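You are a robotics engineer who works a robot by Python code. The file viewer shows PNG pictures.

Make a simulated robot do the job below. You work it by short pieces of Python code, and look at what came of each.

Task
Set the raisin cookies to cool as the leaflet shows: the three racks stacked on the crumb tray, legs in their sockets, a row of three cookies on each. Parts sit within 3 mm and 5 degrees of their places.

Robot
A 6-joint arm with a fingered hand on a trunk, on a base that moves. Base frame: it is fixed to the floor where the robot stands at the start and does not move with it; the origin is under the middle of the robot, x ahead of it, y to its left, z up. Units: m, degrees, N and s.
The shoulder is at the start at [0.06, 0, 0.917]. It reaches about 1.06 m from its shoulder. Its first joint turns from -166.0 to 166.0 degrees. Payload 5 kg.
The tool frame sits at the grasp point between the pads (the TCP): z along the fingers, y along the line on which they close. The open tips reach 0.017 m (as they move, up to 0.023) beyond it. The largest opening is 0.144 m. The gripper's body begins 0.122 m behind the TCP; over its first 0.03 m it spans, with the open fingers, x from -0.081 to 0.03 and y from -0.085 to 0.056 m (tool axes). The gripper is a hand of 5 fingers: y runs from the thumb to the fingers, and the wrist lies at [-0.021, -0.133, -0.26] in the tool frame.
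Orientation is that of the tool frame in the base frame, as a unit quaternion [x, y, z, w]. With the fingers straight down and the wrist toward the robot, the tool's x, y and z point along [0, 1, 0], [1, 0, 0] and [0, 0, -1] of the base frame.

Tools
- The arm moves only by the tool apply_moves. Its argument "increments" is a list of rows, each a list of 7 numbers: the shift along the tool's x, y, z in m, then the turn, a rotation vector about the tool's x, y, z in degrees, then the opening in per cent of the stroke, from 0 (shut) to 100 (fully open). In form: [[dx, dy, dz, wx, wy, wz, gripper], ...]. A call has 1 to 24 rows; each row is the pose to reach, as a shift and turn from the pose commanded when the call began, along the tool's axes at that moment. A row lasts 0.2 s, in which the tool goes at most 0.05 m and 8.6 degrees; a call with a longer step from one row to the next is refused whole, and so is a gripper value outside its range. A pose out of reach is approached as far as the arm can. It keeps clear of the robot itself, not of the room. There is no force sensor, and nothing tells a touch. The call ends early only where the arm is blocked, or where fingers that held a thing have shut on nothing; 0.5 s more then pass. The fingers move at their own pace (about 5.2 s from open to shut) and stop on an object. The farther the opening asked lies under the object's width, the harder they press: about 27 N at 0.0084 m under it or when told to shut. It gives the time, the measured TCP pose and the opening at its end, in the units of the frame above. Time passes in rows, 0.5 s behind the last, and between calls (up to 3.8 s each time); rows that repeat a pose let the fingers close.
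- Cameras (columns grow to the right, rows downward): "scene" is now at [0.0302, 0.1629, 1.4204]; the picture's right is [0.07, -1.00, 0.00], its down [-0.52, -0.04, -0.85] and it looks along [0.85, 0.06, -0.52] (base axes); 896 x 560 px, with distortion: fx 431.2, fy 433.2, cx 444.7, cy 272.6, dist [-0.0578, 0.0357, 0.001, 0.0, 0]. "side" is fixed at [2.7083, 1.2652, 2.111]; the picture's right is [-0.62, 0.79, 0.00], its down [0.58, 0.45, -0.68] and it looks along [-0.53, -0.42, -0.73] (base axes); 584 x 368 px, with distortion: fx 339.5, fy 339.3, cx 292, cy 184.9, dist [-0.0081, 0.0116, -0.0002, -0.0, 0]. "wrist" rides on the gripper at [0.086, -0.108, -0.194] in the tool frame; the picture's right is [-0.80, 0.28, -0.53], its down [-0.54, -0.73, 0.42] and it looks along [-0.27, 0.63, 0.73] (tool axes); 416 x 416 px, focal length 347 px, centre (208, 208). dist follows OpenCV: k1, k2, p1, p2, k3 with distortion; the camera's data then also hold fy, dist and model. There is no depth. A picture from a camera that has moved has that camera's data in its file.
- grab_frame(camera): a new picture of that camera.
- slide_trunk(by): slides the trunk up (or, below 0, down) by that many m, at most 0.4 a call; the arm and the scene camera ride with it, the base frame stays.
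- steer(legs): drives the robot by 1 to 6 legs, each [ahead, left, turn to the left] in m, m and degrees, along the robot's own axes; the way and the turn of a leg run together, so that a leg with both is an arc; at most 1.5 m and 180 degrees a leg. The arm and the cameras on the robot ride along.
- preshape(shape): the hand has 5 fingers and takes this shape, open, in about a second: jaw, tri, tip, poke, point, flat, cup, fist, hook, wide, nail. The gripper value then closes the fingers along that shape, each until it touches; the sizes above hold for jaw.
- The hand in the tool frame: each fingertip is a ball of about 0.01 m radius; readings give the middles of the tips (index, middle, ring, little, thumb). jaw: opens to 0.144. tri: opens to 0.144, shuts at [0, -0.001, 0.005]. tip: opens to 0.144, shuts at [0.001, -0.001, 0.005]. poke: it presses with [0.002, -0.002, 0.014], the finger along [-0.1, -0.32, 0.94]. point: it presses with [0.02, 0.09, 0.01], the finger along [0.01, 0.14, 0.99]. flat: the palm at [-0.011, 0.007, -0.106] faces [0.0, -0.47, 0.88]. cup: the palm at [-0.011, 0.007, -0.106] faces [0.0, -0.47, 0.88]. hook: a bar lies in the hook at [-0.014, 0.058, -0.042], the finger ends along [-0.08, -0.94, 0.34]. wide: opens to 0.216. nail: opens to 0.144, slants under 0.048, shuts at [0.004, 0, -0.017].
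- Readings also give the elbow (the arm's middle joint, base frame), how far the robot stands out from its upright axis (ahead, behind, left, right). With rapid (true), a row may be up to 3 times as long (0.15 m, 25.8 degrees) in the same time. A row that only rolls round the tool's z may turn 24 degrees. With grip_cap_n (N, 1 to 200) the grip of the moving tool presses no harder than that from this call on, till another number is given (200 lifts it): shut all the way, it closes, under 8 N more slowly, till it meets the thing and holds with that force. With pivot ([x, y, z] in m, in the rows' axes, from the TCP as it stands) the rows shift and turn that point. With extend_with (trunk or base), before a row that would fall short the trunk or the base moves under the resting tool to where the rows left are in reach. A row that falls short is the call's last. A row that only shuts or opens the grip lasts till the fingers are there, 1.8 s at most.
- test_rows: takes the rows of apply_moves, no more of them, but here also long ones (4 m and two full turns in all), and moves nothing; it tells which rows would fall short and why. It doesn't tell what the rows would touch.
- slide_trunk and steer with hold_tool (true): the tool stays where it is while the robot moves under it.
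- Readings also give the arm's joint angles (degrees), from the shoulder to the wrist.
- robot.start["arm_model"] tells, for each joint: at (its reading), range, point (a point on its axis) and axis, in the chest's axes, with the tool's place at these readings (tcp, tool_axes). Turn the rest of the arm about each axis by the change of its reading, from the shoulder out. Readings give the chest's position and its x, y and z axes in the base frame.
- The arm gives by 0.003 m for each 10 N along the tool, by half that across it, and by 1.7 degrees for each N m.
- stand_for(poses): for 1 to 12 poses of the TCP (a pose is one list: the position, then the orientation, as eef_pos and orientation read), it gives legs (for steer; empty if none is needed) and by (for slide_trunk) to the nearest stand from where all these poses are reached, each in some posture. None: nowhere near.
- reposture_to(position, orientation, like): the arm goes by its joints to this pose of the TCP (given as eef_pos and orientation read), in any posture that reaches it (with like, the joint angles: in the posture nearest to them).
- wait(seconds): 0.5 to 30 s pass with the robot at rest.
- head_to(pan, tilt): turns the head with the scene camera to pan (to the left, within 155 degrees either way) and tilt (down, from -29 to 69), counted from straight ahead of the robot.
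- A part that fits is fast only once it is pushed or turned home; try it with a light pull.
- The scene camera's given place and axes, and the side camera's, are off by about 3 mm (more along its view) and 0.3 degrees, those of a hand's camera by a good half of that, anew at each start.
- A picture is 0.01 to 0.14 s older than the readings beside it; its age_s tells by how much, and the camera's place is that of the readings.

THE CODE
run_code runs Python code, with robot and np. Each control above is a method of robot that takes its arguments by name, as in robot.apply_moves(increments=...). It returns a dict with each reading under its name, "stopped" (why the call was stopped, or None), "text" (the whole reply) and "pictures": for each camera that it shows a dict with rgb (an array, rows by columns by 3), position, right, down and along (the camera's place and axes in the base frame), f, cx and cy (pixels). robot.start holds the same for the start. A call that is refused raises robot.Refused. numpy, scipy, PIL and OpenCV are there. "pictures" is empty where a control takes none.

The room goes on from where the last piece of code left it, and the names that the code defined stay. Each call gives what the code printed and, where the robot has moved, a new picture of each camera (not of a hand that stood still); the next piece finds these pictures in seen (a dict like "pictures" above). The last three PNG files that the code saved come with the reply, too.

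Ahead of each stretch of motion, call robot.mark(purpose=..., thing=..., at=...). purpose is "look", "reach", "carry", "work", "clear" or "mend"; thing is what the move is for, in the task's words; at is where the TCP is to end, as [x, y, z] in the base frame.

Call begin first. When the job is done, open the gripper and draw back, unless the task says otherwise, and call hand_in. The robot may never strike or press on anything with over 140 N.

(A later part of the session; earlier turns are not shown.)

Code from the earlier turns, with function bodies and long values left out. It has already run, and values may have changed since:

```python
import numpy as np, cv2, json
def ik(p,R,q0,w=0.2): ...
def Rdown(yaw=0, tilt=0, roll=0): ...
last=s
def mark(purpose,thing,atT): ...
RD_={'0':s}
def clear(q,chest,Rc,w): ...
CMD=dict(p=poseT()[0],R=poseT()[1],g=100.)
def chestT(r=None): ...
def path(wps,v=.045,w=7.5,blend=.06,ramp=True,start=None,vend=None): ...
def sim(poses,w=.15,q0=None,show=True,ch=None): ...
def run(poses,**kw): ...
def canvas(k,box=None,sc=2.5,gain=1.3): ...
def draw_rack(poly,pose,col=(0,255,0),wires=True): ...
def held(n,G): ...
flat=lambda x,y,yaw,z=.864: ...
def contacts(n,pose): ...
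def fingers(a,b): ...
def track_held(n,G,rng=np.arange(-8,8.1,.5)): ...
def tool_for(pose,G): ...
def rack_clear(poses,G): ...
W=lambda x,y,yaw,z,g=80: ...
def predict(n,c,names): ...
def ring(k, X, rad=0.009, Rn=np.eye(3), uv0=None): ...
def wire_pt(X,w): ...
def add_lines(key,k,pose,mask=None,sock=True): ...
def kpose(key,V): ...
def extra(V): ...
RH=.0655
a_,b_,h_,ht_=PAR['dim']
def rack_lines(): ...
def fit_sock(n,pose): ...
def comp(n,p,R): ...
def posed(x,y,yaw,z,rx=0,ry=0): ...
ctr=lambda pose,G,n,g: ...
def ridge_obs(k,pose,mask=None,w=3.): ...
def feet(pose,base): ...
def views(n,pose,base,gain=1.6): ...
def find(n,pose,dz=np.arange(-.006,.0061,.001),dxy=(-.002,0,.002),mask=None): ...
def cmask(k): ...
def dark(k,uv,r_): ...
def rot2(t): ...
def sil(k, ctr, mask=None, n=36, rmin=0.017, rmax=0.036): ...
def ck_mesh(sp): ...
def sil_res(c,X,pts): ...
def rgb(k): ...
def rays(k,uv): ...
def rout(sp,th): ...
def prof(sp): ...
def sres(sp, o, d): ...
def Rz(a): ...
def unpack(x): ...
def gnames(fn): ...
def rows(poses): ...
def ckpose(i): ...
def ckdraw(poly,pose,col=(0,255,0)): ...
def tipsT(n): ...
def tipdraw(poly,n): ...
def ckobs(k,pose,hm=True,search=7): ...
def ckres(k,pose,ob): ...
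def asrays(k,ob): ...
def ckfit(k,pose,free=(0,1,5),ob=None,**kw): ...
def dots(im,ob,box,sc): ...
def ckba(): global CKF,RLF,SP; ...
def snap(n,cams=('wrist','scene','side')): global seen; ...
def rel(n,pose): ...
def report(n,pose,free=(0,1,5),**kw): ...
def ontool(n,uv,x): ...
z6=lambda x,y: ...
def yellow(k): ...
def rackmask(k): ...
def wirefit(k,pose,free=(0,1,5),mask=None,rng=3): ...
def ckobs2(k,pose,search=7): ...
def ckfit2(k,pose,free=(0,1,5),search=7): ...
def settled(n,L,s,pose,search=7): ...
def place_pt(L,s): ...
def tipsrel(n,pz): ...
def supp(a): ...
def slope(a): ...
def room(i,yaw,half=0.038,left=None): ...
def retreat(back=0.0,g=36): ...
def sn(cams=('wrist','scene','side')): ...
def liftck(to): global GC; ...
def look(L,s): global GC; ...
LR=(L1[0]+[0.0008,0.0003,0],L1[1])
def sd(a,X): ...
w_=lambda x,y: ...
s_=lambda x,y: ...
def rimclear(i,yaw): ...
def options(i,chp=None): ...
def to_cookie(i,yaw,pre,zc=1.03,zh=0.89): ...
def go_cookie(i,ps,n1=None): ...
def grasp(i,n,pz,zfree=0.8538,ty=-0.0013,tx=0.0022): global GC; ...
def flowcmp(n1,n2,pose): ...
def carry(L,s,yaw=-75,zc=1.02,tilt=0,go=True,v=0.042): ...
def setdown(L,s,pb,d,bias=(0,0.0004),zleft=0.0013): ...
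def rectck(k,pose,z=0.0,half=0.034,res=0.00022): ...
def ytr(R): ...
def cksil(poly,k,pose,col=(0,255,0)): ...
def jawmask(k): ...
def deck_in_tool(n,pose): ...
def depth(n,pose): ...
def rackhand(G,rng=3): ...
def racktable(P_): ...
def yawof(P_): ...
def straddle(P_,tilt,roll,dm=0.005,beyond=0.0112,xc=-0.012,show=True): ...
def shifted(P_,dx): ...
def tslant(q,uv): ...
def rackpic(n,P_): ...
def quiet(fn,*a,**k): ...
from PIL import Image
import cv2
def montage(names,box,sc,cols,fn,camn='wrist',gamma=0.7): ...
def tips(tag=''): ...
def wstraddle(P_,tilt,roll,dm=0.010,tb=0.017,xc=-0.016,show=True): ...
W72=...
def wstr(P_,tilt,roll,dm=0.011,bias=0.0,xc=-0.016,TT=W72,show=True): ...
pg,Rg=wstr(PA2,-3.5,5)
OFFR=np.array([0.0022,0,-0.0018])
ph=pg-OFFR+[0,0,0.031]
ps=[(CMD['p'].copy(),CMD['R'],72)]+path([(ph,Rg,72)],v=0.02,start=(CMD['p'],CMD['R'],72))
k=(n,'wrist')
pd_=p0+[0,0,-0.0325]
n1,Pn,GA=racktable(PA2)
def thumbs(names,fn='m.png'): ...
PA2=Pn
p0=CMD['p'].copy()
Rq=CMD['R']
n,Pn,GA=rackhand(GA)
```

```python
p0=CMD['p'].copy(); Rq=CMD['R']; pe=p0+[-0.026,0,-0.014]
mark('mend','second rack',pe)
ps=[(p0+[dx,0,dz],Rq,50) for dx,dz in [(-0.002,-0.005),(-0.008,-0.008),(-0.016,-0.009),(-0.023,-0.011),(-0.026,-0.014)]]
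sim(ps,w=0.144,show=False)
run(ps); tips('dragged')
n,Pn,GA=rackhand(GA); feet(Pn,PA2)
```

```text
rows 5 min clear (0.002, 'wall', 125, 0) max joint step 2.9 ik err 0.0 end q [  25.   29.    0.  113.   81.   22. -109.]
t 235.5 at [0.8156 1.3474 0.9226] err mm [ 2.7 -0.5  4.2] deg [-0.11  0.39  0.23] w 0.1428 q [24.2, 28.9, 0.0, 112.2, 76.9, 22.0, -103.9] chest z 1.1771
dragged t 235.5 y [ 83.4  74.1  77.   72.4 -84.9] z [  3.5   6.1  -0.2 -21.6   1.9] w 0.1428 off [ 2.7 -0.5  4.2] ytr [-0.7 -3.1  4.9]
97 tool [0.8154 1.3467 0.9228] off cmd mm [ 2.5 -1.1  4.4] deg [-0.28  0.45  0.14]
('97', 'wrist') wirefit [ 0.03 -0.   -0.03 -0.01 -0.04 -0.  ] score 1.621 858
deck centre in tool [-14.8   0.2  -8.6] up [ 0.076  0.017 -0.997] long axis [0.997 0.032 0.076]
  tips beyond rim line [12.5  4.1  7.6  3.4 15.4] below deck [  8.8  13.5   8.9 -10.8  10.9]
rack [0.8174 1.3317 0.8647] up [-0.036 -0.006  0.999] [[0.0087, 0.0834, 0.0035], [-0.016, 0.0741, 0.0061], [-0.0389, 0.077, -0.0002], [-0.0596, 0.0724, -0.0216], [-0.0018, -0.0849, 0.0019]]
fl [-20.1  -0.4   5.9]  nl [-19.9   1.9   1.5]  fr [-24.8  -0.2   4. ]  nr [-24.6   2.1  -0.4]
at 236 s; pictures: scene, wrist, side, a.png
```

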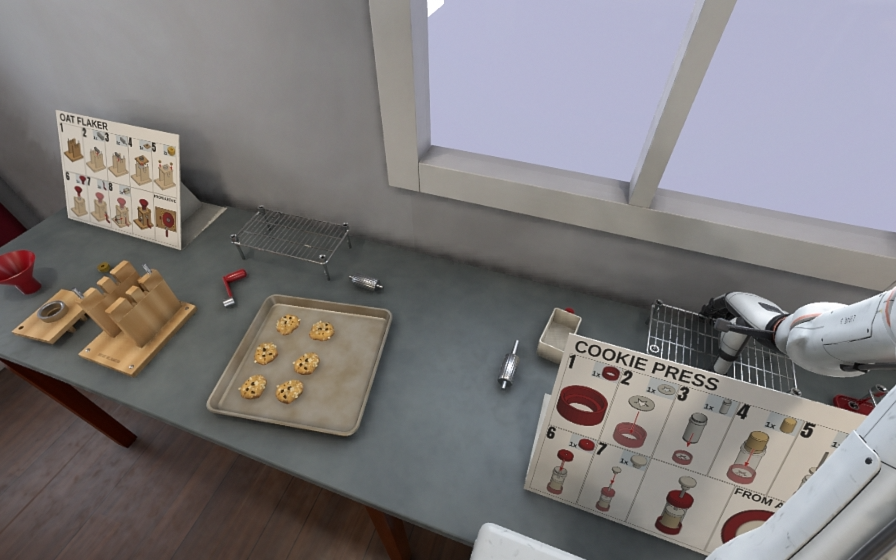

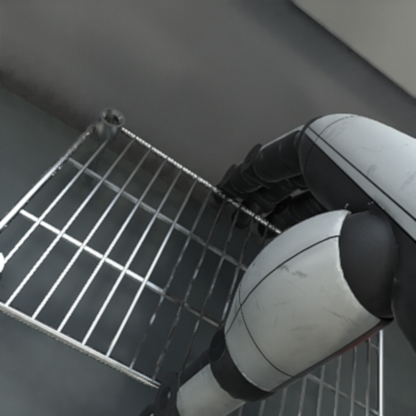

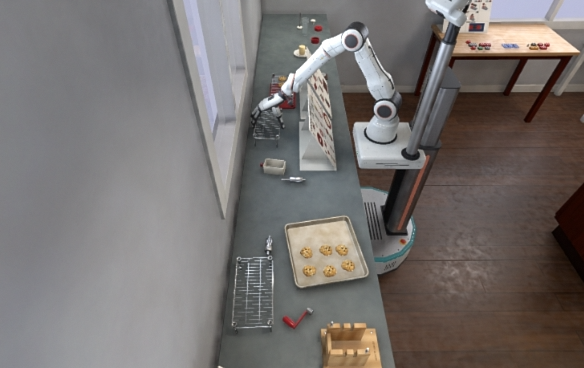

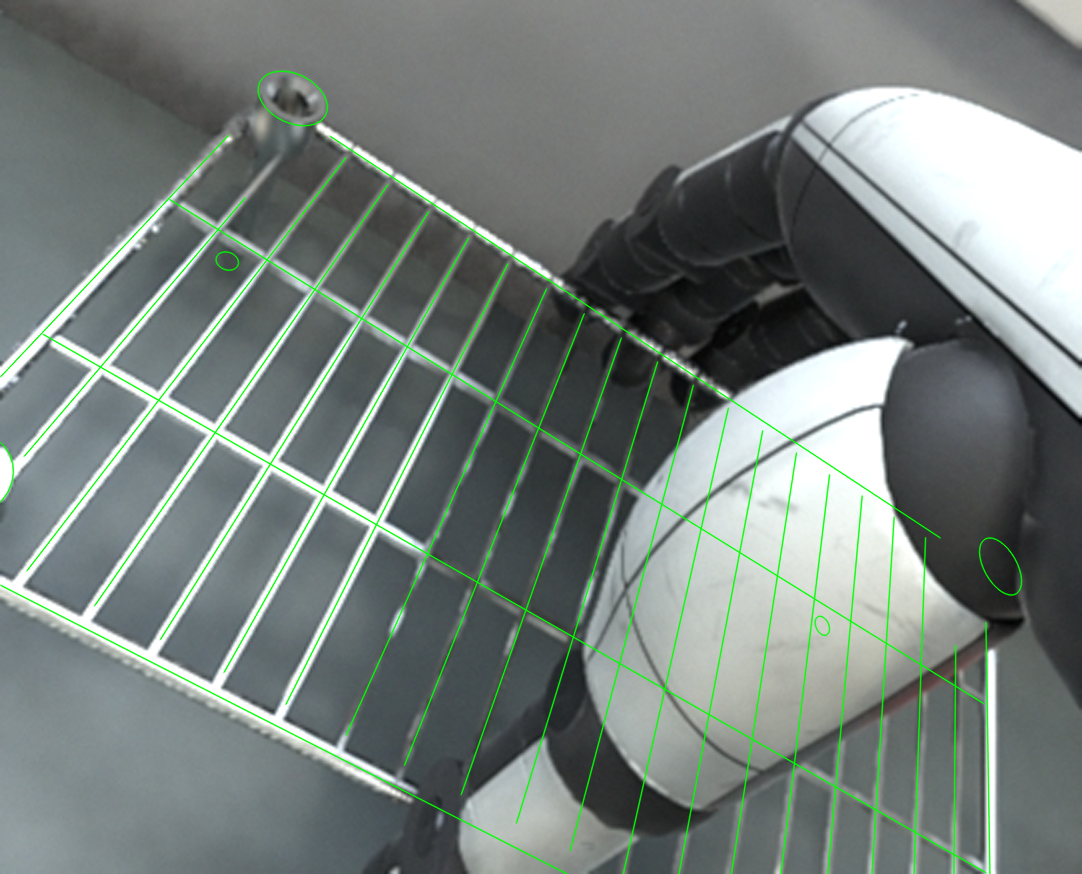

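```python
W81=np.array([[0.009,0.0973,-0.0052],[-0.016,0.0973,-0.0044],[-0.039,0.0976,-0.0098],[-0.061,0.0935,-0.0355],[0,-0.098,-0.0063]])
WC=np.array([[0.009,0.069,0.0078],[-0.016,0.065,0.0064],[-0.039,0.067,0.0005],[-0.061,0.066,-0.021],[0,-0.097,-0.0058]])
def wthumb(P_,tilt,roll,dt=0.017,tb=0.0165,xc=-0.014,show=True):
    """thumb tip tb beyond the near rim line and dt below the deck"""
    R=Rdown(yawof(P_),tilt,roll); c=P_[0]+[0,0,RH]; ex=P_[1][:,0]
    A=np.array([ex,[0,0,1],R[:,0]]); th=R@W81[4]
    p=np.linalg.solve(A,[ex@c-0.07-tb-ex@th,c[2]-dt-th[2],R[:,0]@c-xc])
    for TT in (W81,WC):
        t=(p+TT@R.T-P_[0])@P_[1]
        if show: print(np.round(p,4),'beyond',np.round((np.abs(t[:,0])-0.07)*1e3,1),'depth',np.round((RH-t[:,2])*1e3,1))
    return p,R
PA2=flat(Pn[0][0]+0.001,Pn[0][1],yawof(Pn),0.8619); print(PA2[0],yawof(PA2))
pg,Rg=wthumb(PA2,-6,4,tb=0.0185)
OFFR=np.array([0.0015,0,-0.002]); pg=pg-OFFR
q,e=ik(chestT()[1].T@(pg-chestT()[0]),chestT()[1].T@Rg,np.array(last['joint angles'])); print(clear(q,*chestT(),0.175)[:3])
```

```text
[0.8184 1.3317 0.8619] -2.6142657127707247
[0.8286 1.3462 0.9144] beyond [35.8 36.  35.9 29.4 18.5] depth [ -2.9  -0.4  -4.2 -27.8  17. ]
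[0.8286 1.3462 0.9144] beyond [ 9.   5.   6.6  3.5 17.5] depth [ 12.9  13.7   9.2 -10.5  17.4]
[(0.001, 'wall', 121), (0.019, 'pressleaf', 47), (0.061, 'gus2', 48)]
at 236 s; pictures: none, as the robot has not moved
```

```python
mark('reach','second rack',pg)
p0=CMD['p'].copy(); Rq=CMD['R']
ps=[(p0,Rq,78)]+path([(pg,Rg,81)],v=0.009,start=(p0,Rq,78))
run(ps); tips('open')
n,Pn,GA=racktable(PA2); rackpic(n,Pn); print(yawof(Pn))
```

```text
t 237.7 at [0.8282 1.3457 0.9132] err mm [ 1.  -0.5 -3.2] deg [0.21 0.31 0.04] w 0.1738 q [23.6, 30.3, 0.0, 112.7, 93.5, 20.8, -118.3] chest z 1.1771
open t 237.7 y [ 97.5  97.9  97.9  94.4 -99.1] z [ -4.8  -3.8  -9.3 -35.1  -7. ] w 0.1738 off [ 1.  -0.5 -3.2] ytr [-2.6 -5.7  4.2]
98 tool [0.828  1.3447 0.9136] off cmd mm [ 0.9 -1.6 -2.8] deg [ 0.29  0.3  -0.03]
('98', 'wrist') wirefit [-4.35 -0.32  0.3 ] score 1.322 854
('98', 'wrist') wirefit [-0.11 -0.04 -0.53  0.3   1.15 -0.06] score 1.361 852
[0.8142 1.3313 0.8619]
deck centre in tool [-12.8 -11.8 -16. ] up [ 0.074  0.099 -0.992] long axis [ 0.997 -0.006  0.074]
  tips beyond rim line [39.8 40.3 39.8 33.8 16. ] below deck [ -1.3   1.6  -2.2 -25.8  16.7]
[0.8127 1.3317 0.8612]
deck centre in tool [-12.9 -12.  -15.4] up [ 0.07   0.119 -0.99 ] long axis [ 0.998 -0.005  0.07 ]
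  tips beyond rim line [39.9 40.5 39.9 33.5 15.5] below deck [ -4.1  -1.4  -5.3 -28.9  17.8]
[[0.0087, 0.0975, -0.0048], [-0.0164, 0.0979, -0.0038], [-0.039, 0.0979, -0.0093], [-0.061, 0.0944, -0.0351], [0.0, -0.0991, -0.007]]
-2.3145231396319064
at 238 s; pictures: scene, wrist, side, a.png
```

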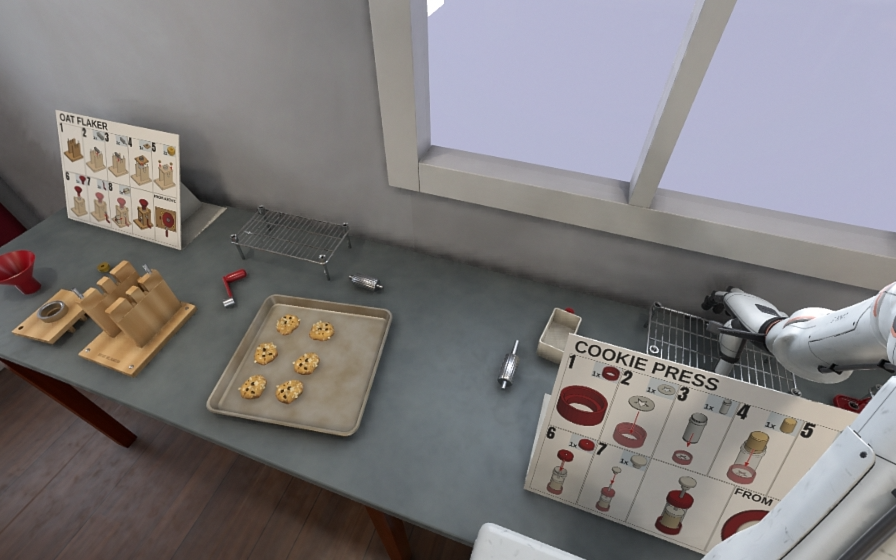

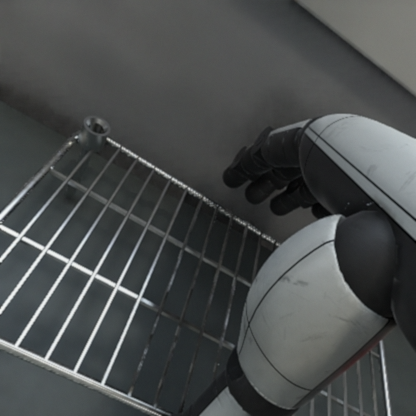

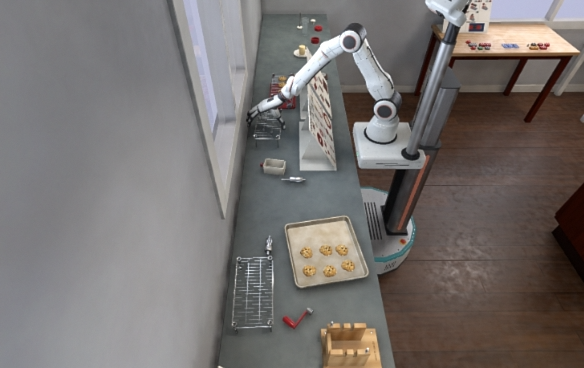

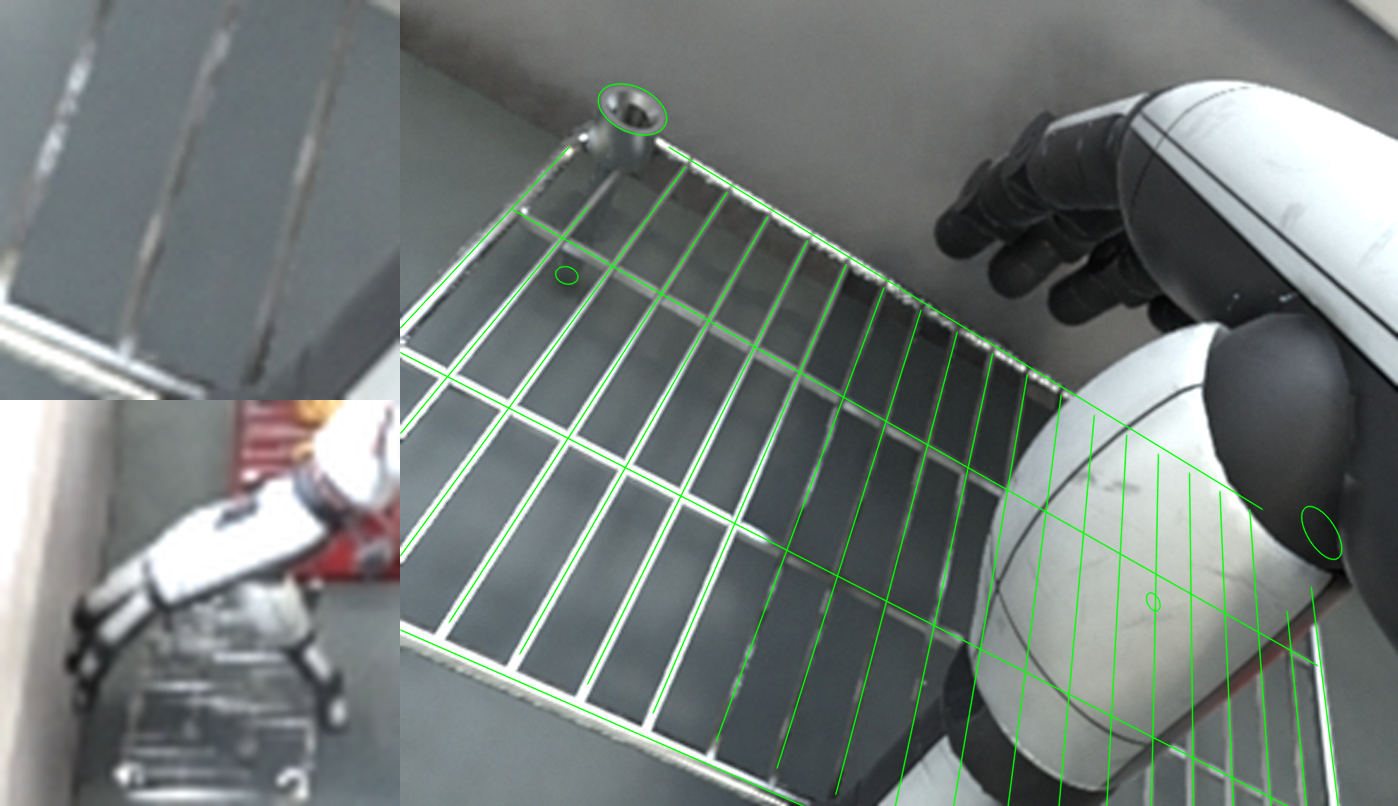

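```python
PA2=Pn; p0=CMD['p'].copy(); Rq=CMD['R']
mark('reach','second rack',p0)
run([(p0,Rq,0)],grip_cap_n=4); tips('closing')
n,Pn,GA=racktable(PA2); rackpic(n,Pn); thumbs(['2','27','98',n])
```

```text
t 241.2 at [0.8286 1.3454 0.9141] err mm [ 1.4 -0.8 -2.3] deg [ 0.09 -0.02  0.03] w 0.1376 q [23.6, 30.2, 0.0, 112.8, 94.4, 20.8, -119.3] chest z 1.1771
closing t 241.2 y [ 65.1  60.8  64.1  64.2 -96.5] z [  4.9   5.7   0.4 -18.9  -5.1] w 0.1376 off [ 1.4 -0.8 -2.3] ytr [-2.6 -6.   4.1]
99 tool [0.8285 1.3448 0.9153] off cmd mm [ 1.3 -1.4 -1. ] deg [0.21 0.04 0.17]
('99', 'wrist') wirefit [ 1.12  0.81 -0.9 ] score 1.207 855
('99', 'wrist') wirefit [-0.49  0.01  0.28  0.55  1.26 -0.02] score 1.278 855
[0.8147 1.3322 0.8619]
deck centre in tool [-12.2 -11.9 -14.3] up [ 0.073  0.104 -0.992] long axis [0.997 0.013 0.075]
  tips beyond rim line [ 8.2  4.4  7.7  6.2 13.4] below deck [ 9.6 12.5  8.7 -9.  17. ]
[0.8127 1.3328 0.8619]
deck centre in tool [-12.2 -12.4 -14.3] up [ 0.064  0.126 -0.99 ] long axis [0.998 0.014 0.067]
  tips beyond rim line [ 8.9  5.2  8.4  6.5 12.5] below deck [  8.   10.8   6.7 -11.1  18.9]
[[0.0072, 0.0651, 0.0049], [-0.0151, 0.0608, 0.0057], [-0.0395, 0.0641, 0.0004], [-0.0601, 0.0642, -0.0189], [0.0005, -0.0965, -0.0051]]
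at 241 s; pictures: scene, wrist, side, a.png, m.png
```

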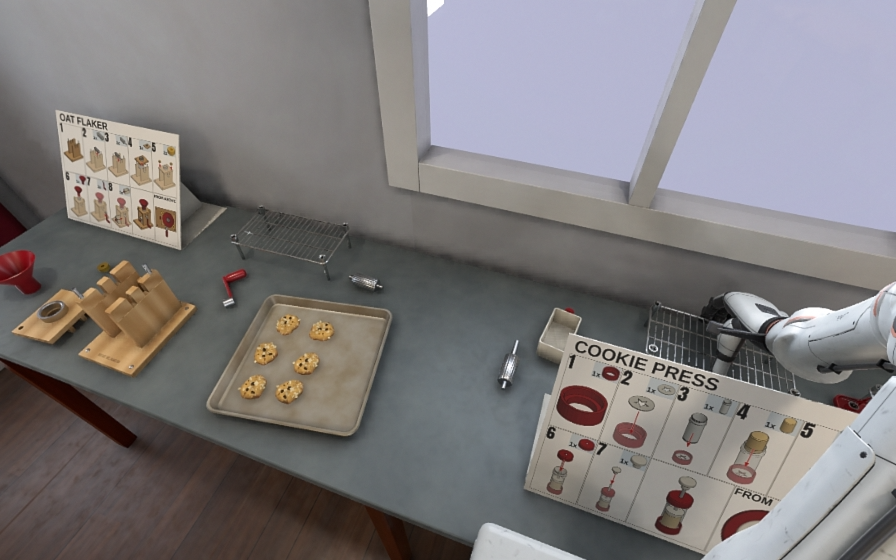

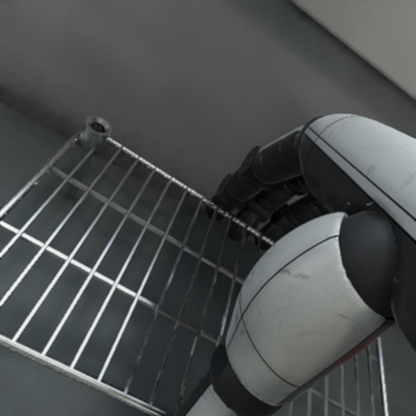

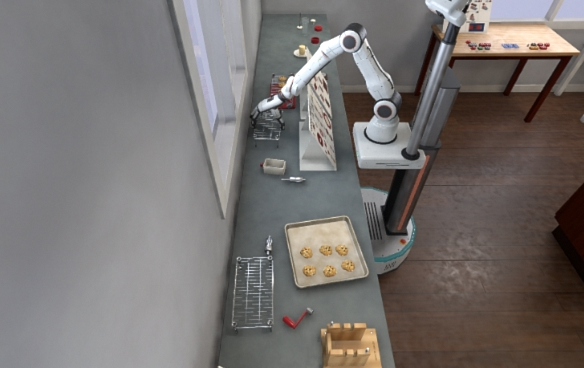

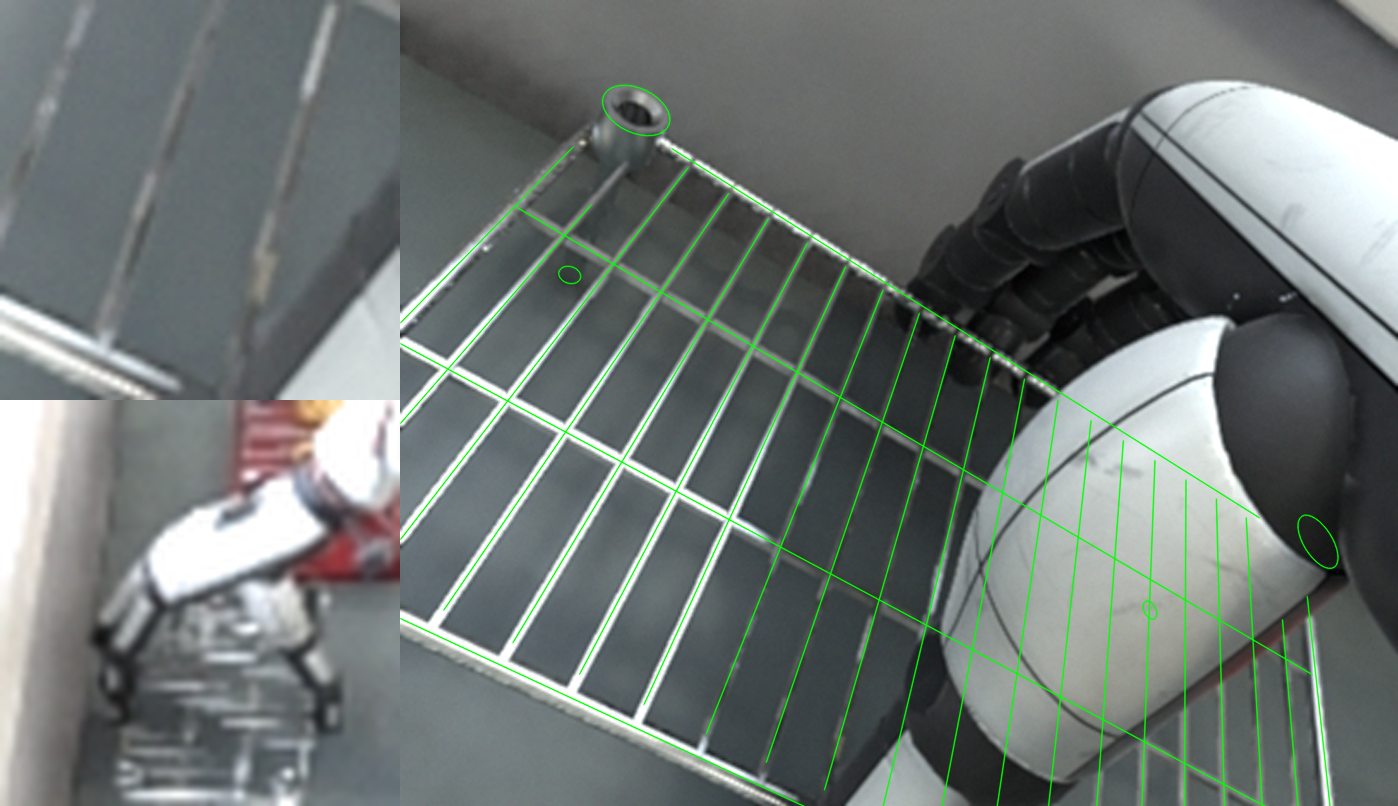

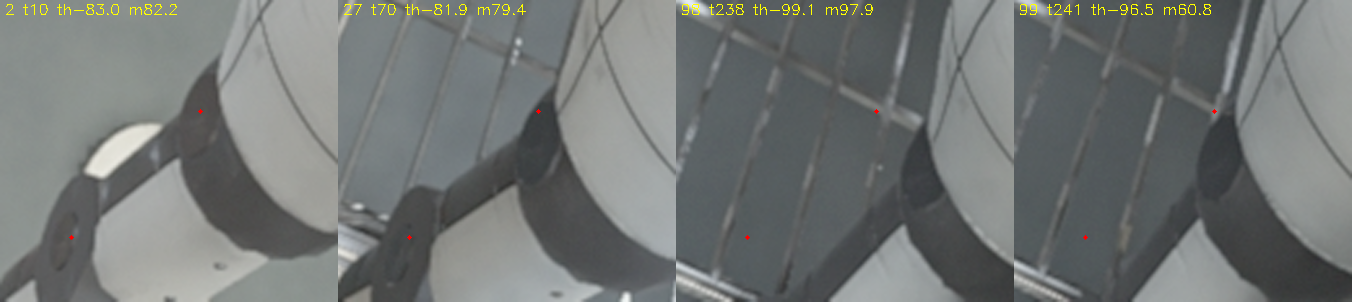

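```python
PA2=Pn; p0=CMD['p'].copy(); Rq=CMD['R']
mark('carry','second rack',p0+[0,0,0.016])
run([(p0+[0,0,z],Rq,0) for z in (0.001,0.004,0.010,0.016)],grip_cap_n=12); tips('lift')
n,Pn,GA=rackhand(GA); feet(Pn,PA2); thumbs(['2','27','99',n])
```

```text
t 242.5 at [0.827  1.3461 0.9293] err mm [-0.1 -0.1 -3.1] deg [0.28 0.16 0.04] w 0.1376 q [23.6, 28.4, 0.0, 112.9, 88.9, 20.6, -113.3] chest z 1.177
lift t 242.5 y [ 65.1  61.1  64.1  63.6 -93.2] z [  4.9   4.8   0.4 -18.7  -3.1] w 0.1376 off [-0.1 -0.1 -3.1] ytr [-2.6 -5.8  4.3]
100 tool [0.8293 1.3464 0.9291] off cmd mm [ 2.2  0.2 -3.3] deg [ 0.35  0.02 -0.06]
('100', 'wrist') wirefit [-0.   -0.   -0.01  0.   -0.02 -0.  ] score 1.376 860
deck centre in tool [-11.9 -11.5 -13.6] up [ 0.042  0.121 -0.992] long axis [0.999 0.024 0.046]
  tips beyond rim line [ 7.6  4.3  7.5  5.3 10.2] below deck [  8.3   9.7   6.  -12.1  19.7]
rack [0.815  1.3363 0.8751] up [ 0.015 -0.034  0.999] [[0.0072, 0.0651, 0.0049], [-0.0155, 0.0611, 0.0048], [-0.0395, 0.0641, 0.0004], [-0.0598, 0.0636, -0.0187], [0.002, -0.0932, -0.0031]]
fl [ 1.7  3.3 16.2]  nl [ 1.8  4.7 18.4]  fr [-1.3  3.6  8. ]  nr [-1.2  5.  10.2]
at 242 s; pictures: scene, wrist, side, a.png, m.png
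```

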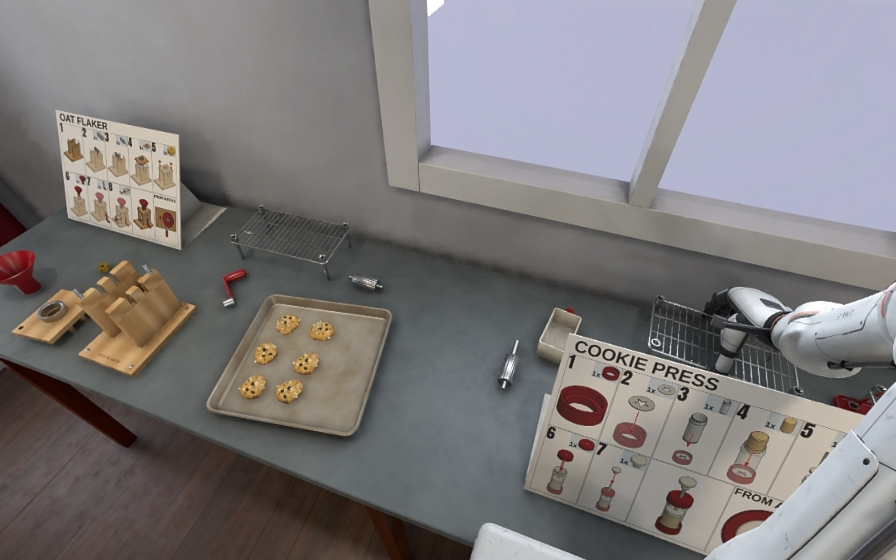

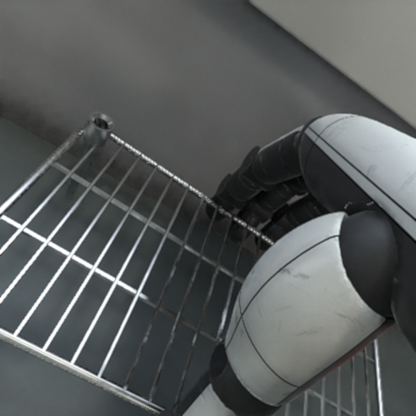

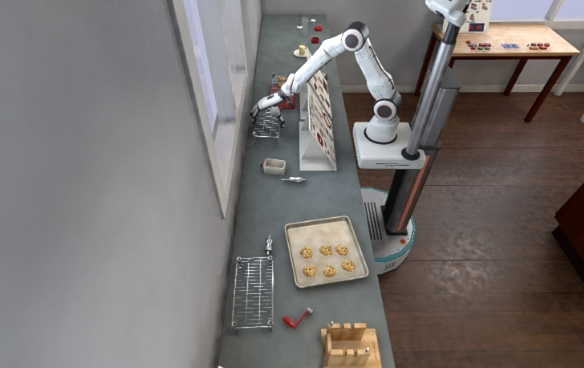

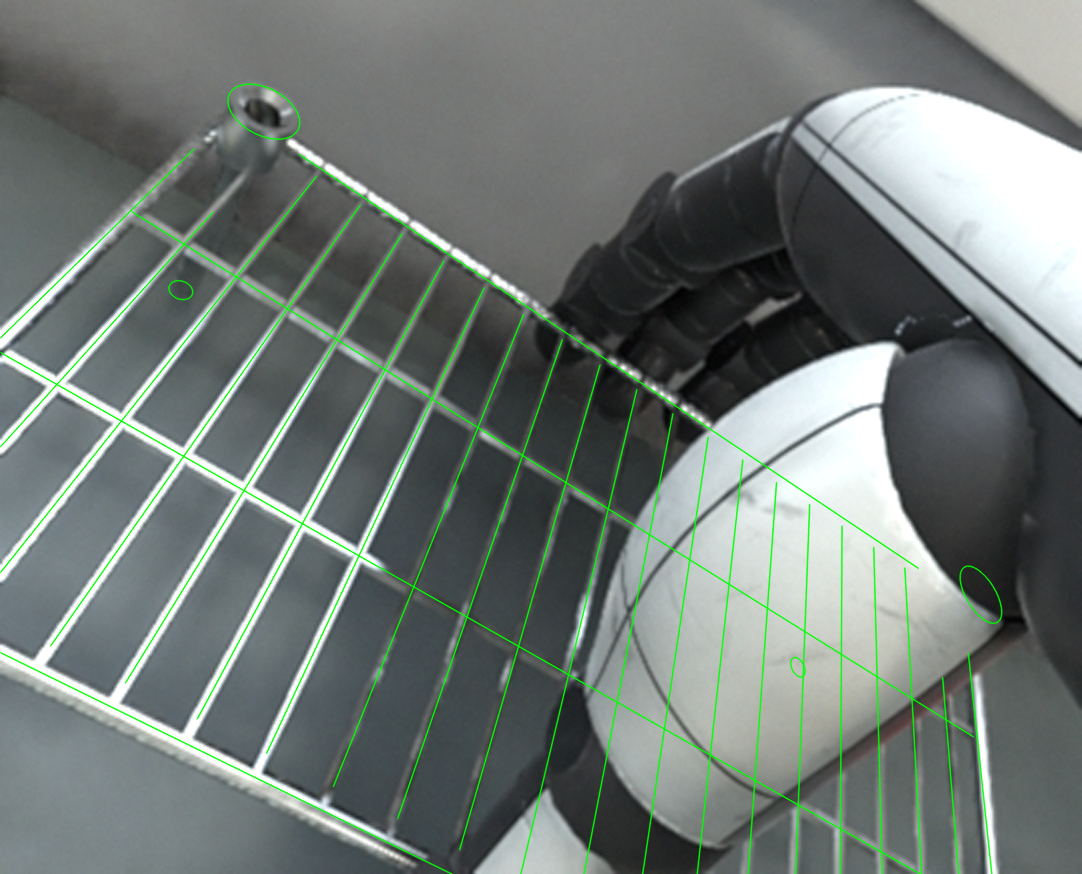

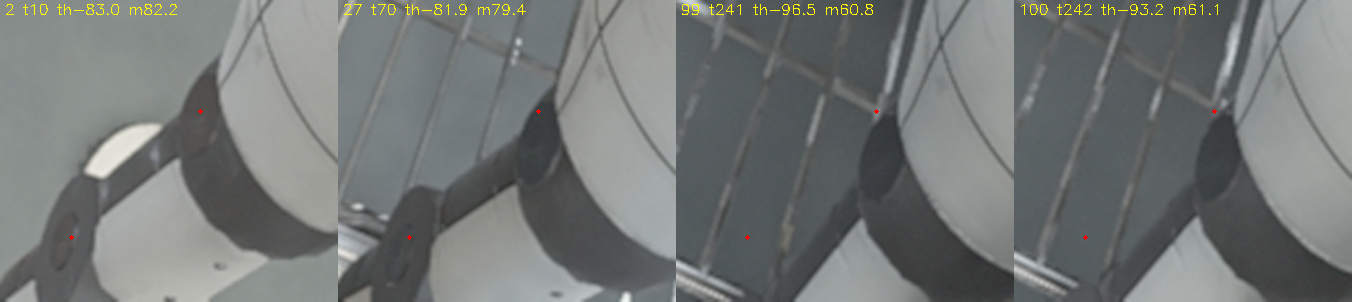

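```python
print(LR[0],yawof(LR))
pw=np.array([0.785,1.275,1.03]); Rw=Rdown(-1.0,-6,3)
ps=path([(CMD['p']+[-0.008,-0.004,0.045],CMD['R'],0),(pw,Rw,0)],v=0.03,w=5,blend=0.03)
sim(ps,w=0.13,show=False); rack_clear(ps,GA)
mark('carry','second rack',pw)
run(ps); tips('up')
n,Pn,GA=rackhand(GA)
```

```text
[0.7422 0.9426 0.8692] 0.41029973389471197
rows 6 min clear (0.022, 'wall', 125, 0) max joint step 9.7 ik err 0.0 end q [ 33.  17.   0. 112.  54.  32. -91.]
rack clear (0.048, 'wall')
t 244.2 at [0.7856 1.2758 1.027 ] err mm [ 0.6  0.8 -3. ] deg [ 0.4  -0.11 -0.18] w 0.1371 q [33.3, 17.8, 0.0, 111.5, 53.9, 31.8, -90.7] chest z 1.177
up t 244.2 y [ 65.1  61.1  64.1  63.6 -93.1] z [  4.9   4.8   0.4 -18.7  -4.9] w 0.1371 off [ 0.6  0.8 -3. ] ytr [-1.2 -6.1  3.4]
101 tool [0.7864 1.2734 1.0285] off cmd mm [ 1.4 -1.6 -1.5] deg [ 0.3   0.05 -0.19]
('101', 'wrist') wirefit [-0.05  0.    0.03  0.01  0.03 -0.  ] score 1.958 852
deck centre in tool [-12.4 -11.8 -14.5] up [ 0.04   0.103 -0.994] long axis [0.999 0.018 0.042]
  tips beyond rim line [ 8.1  4.6  7.6  5.6 10.1] below deck [ 10.6  11.8   8.1 -10.   17.5]
rack [0.773  1.2616 0.9755] up [-0.001 -0.018  1.   ] [[0.0072, 0.0651, 0.0049], [-0.0155, 0.0611, 0.0048], [-0.0395, 0.0641, 0.0004], [-0.0598, 0.0636, -0.0187], [0.0002, -0.0931, -0.0049]]
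at 244 s; pictures: scene, wrist, side, a.png
```

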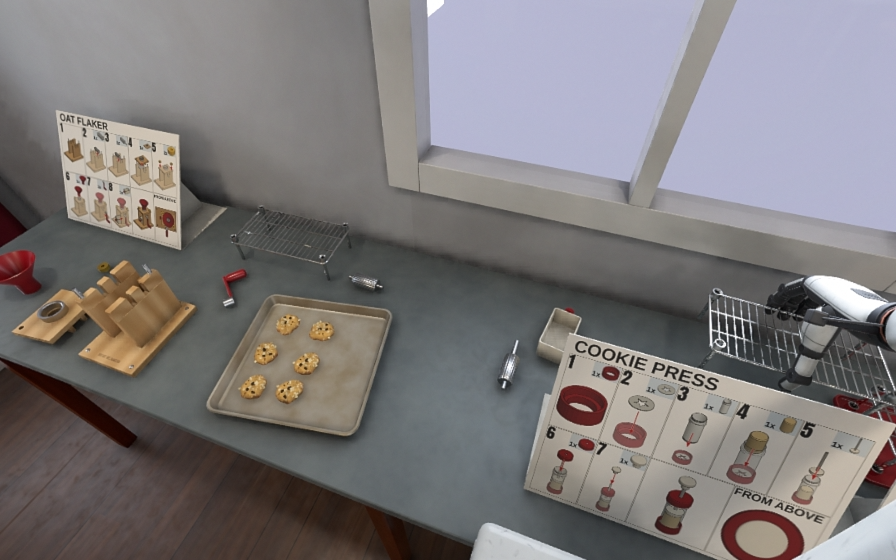

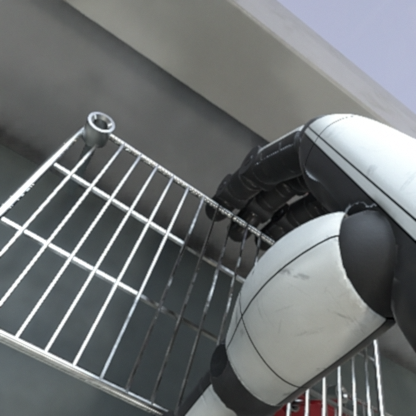

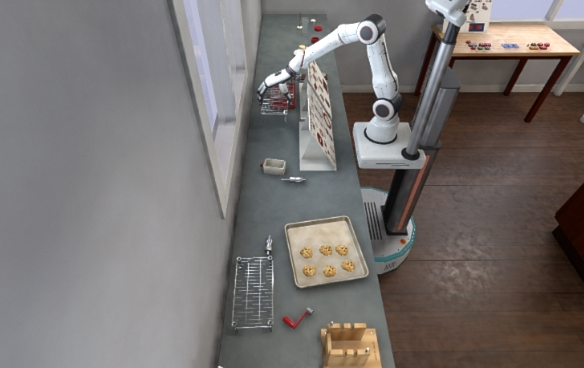

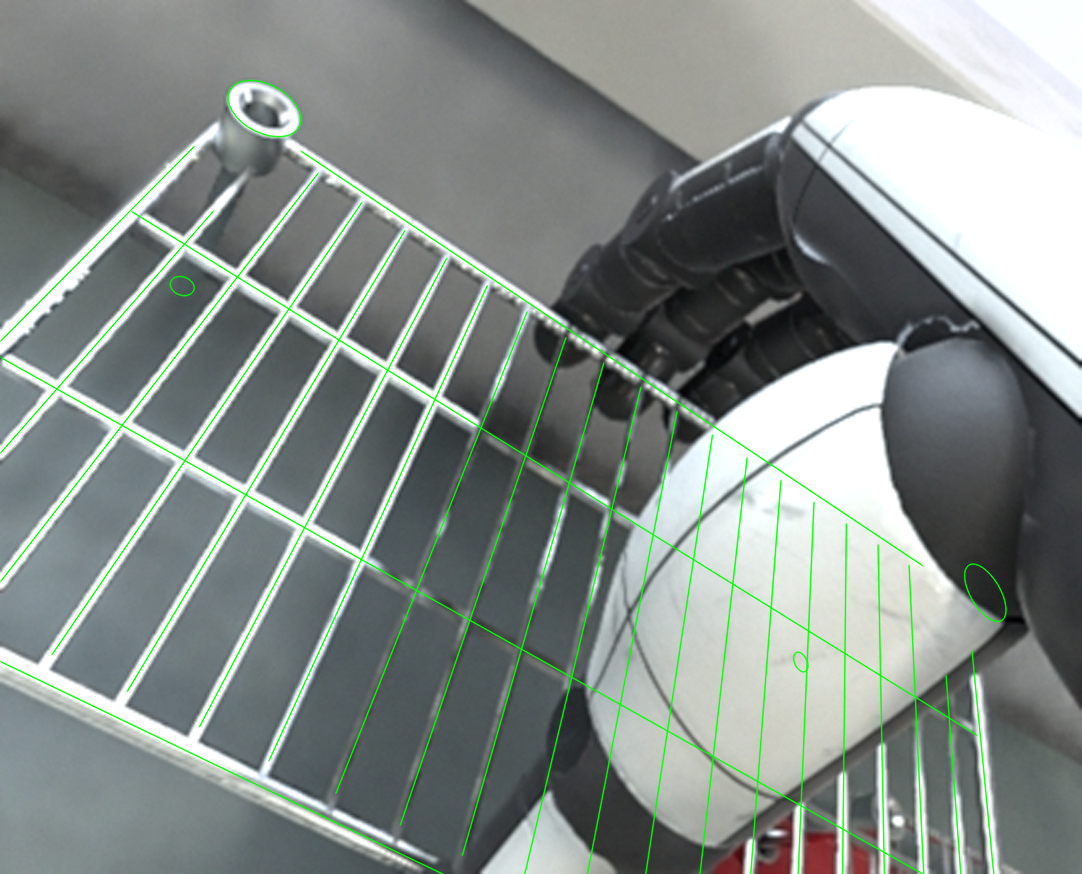

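```python
tgt=(LR[0]+[0,0,h_+0.011],LR[1]); pt,Rt=tool_for(tgt,GA)
OFFR=np.array([0.0008,0,-0.002]); pt=pt-OFFR
print(pt,ytr(Rt))
ps=path([(pt+[0,0.02,0.02],Rt,0),(pt,Rt,0)],v=0.036,w=6,blend=0.02)
sim(ps,w=0.13); rack_clear(ps,GA)
print([round(float(held((p,R),GA)[0][2]),4) for p,R,g in ps])
print(robot.test_rows(increments=rows(ps))['text'])
```

```text
[0.7543 0.9555 1.0141] [ 1.4 -5.9  2.7]
0 [0.783 1.257 1.03 ] [ 35.  19.   0. 110.  52.  34. -92.] 0.0 (0.063, 'wall', 125)
1 [0.78  1.223 1.031] [ 38.  21.   0. 107.  50.  37. -94.] 0.0 (0.067, 'wall', 125)
2 [0.776 1.19  1.031] [ 42.  24.   0. 102.  47.  41. -95.] 0.0 (0.07, 'wall', 134)
3 [0.773 1.156 1.032] [ 44.  27.   0.  98.  45.  44. -96.] 0.0 (0.073, 'wall', 134)
4 [0.769 1.123 1.032] [ 47.  30.   0.  93.  42.  48. -97.] 0.0 (0.077, 'wall', 134)
5 [0.766 1.089 1.033] [ 49.  33.   0.  87.  39.  51. -97.] 0.0 (0.08, 'towerleaf', 117)
6 [0.763 1.056 1.033] [ 52.  37.   0.  81.  36.  55. -98.] 0.0 (0.077, 'towerleaf', 117)
7 [0.759 1.023 1.033] [ 54.  41.   0.  74.  33.  59. -98.] 0.0 (0.073, 'towerleaf', 117)
8 [0.756 0.989 1.033] [ 56.  46.   0.  67.  30.  63. -98.] 0.0 (0.07, 'towerleaf', 118)
9 [0.754 0.966 1.025] [ 57.  50.   0.  61.  28.  66. -98.] 0.0 (0.069, 'towerleaf', 21)
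10 [0.754 0.955 1.014] [ 57.  52.   0.  58.  28.  67. -98.] 0.0 (0.061, 'towerleaf', 21)
rows 11 min clear (0.061, 'towerleaf', 21, 10) max joint step 7.9 ik err 0.0 end q [ 57.  52.   0.  58.  28.  67. -98.]
rack clear (0.066, 'gus1')
[0.9773, 0.9778, 0.9783, 0.9787, 0.9792, 0.9797, 0.9801, 0.9806, 0.9806, 0.9718, 0.9612]
every row is in reach
fingertips at the last pose, as now bent (base frame): [[1.266, -0.049, 1.013], [1.245, -0.06, 1.011], [1.229, -0.078, 1.015], [1.21, -0.089, 1.033], [1.158, 0.068, 1.006]]
at 244 s; pictures: scene, wrist, side
```

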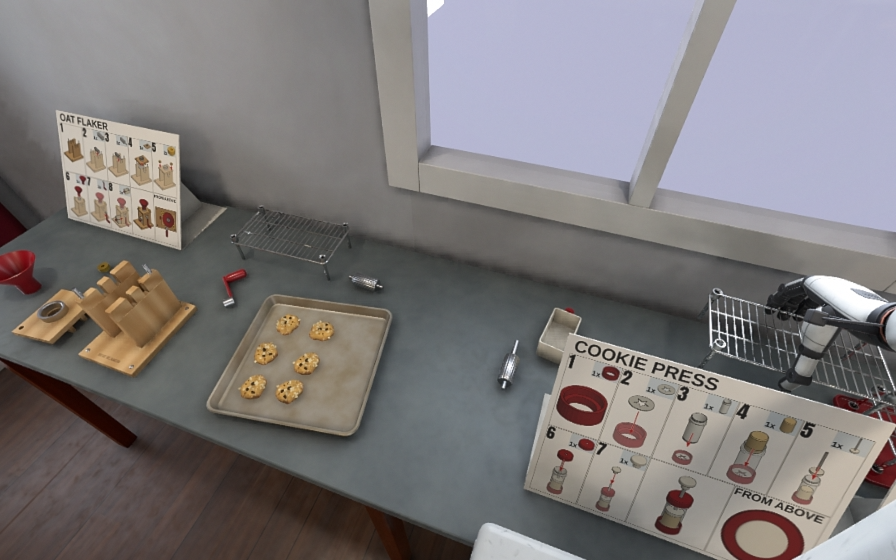

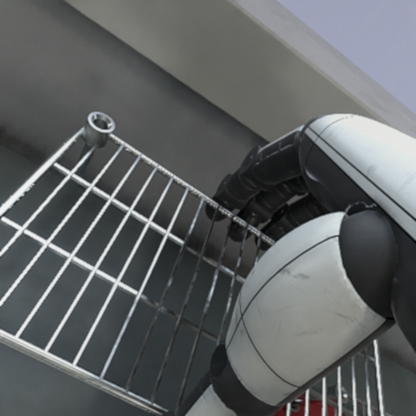

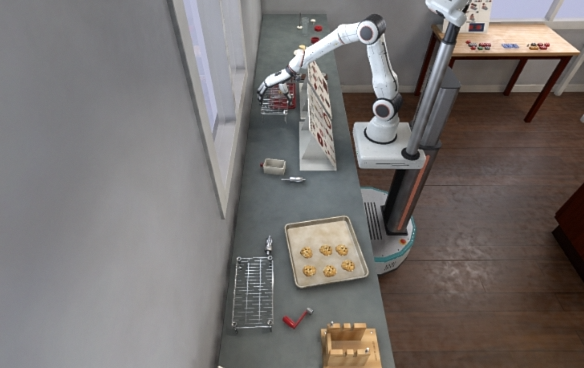

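```python
mark('carry','second rack',pt)
run(ps); tips('hover')
n=sn(); k=(n,'wrist'); Pn=wirefit(k,held(n,GA),free=(0,1,2,3,4,5),mask=jawmask(k),rng=1); deck_in_tool(n,Pn)
Ln=wirefit(k,LR,free=(0,1,5),mask=jawmask(k),rng=3); print(Ln[0],yawof(Ln))
feet(Pn,(Ln[0]+[0,0,h_],Ln[1]))
im,poly=canvas(k,(0,80,416,416),3.6,1.3); draw_rack(poly,Ln); Image.fromarray(im).save('a.png')
im,poly=canvas(k,(0,80,416,416),3.6,1.3); draw_rack(poly,Pn); Image.fromarray(im).save('b.png')
```

```text
t 246.8 at [0.7535 0.9558 1.0096] err mm [-0.9  0.4 -4.5] deg [ 0.39  0.18 -0.36] w 0.1367 q [57.2, 52.2, 0.0, 58.2, 28.1, 66.3, -98.0] chest z 1.1771
hover t 246.8 y [ 64.7  61.2  63.2  62.4 -93. ] z [  6.3   5.4  -0.1 -18.   -4.9] w 0.1367 off [-0.9  0.4 -4.5] ytr [ 1.  -5.7  3.1]
102 tool [0.7532 0.9554 1.01  ] off cmd mm [-1.1 -0.1 -4.1] deg [ 0.38  0.22 -0.28]
('102', 'wrist') wirefit [-0.99  0.26  0.02  0.15 -0.54 -0.1 ] score 1.029 768
deck centre in tool [-12.1 -12.9 -14.5] up [ 0.037  0.094 -0.995] long axis [0.999 0.019 0.039]
('102', 'wrist') wirefit [ 0.62 -0.83  0.04] score 0.857 680
[0.7429 0.9417 0.8692] 0.45079900108850807
fl [-2.3  1.2 10.3]  nl [-2.3  2.   9.6]  fr [-4.1  1.2  8. ]  nr [-4.1  2.   7.3]  
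at 247 s; pictures: scene, wrist, side, a.png, b.png
```

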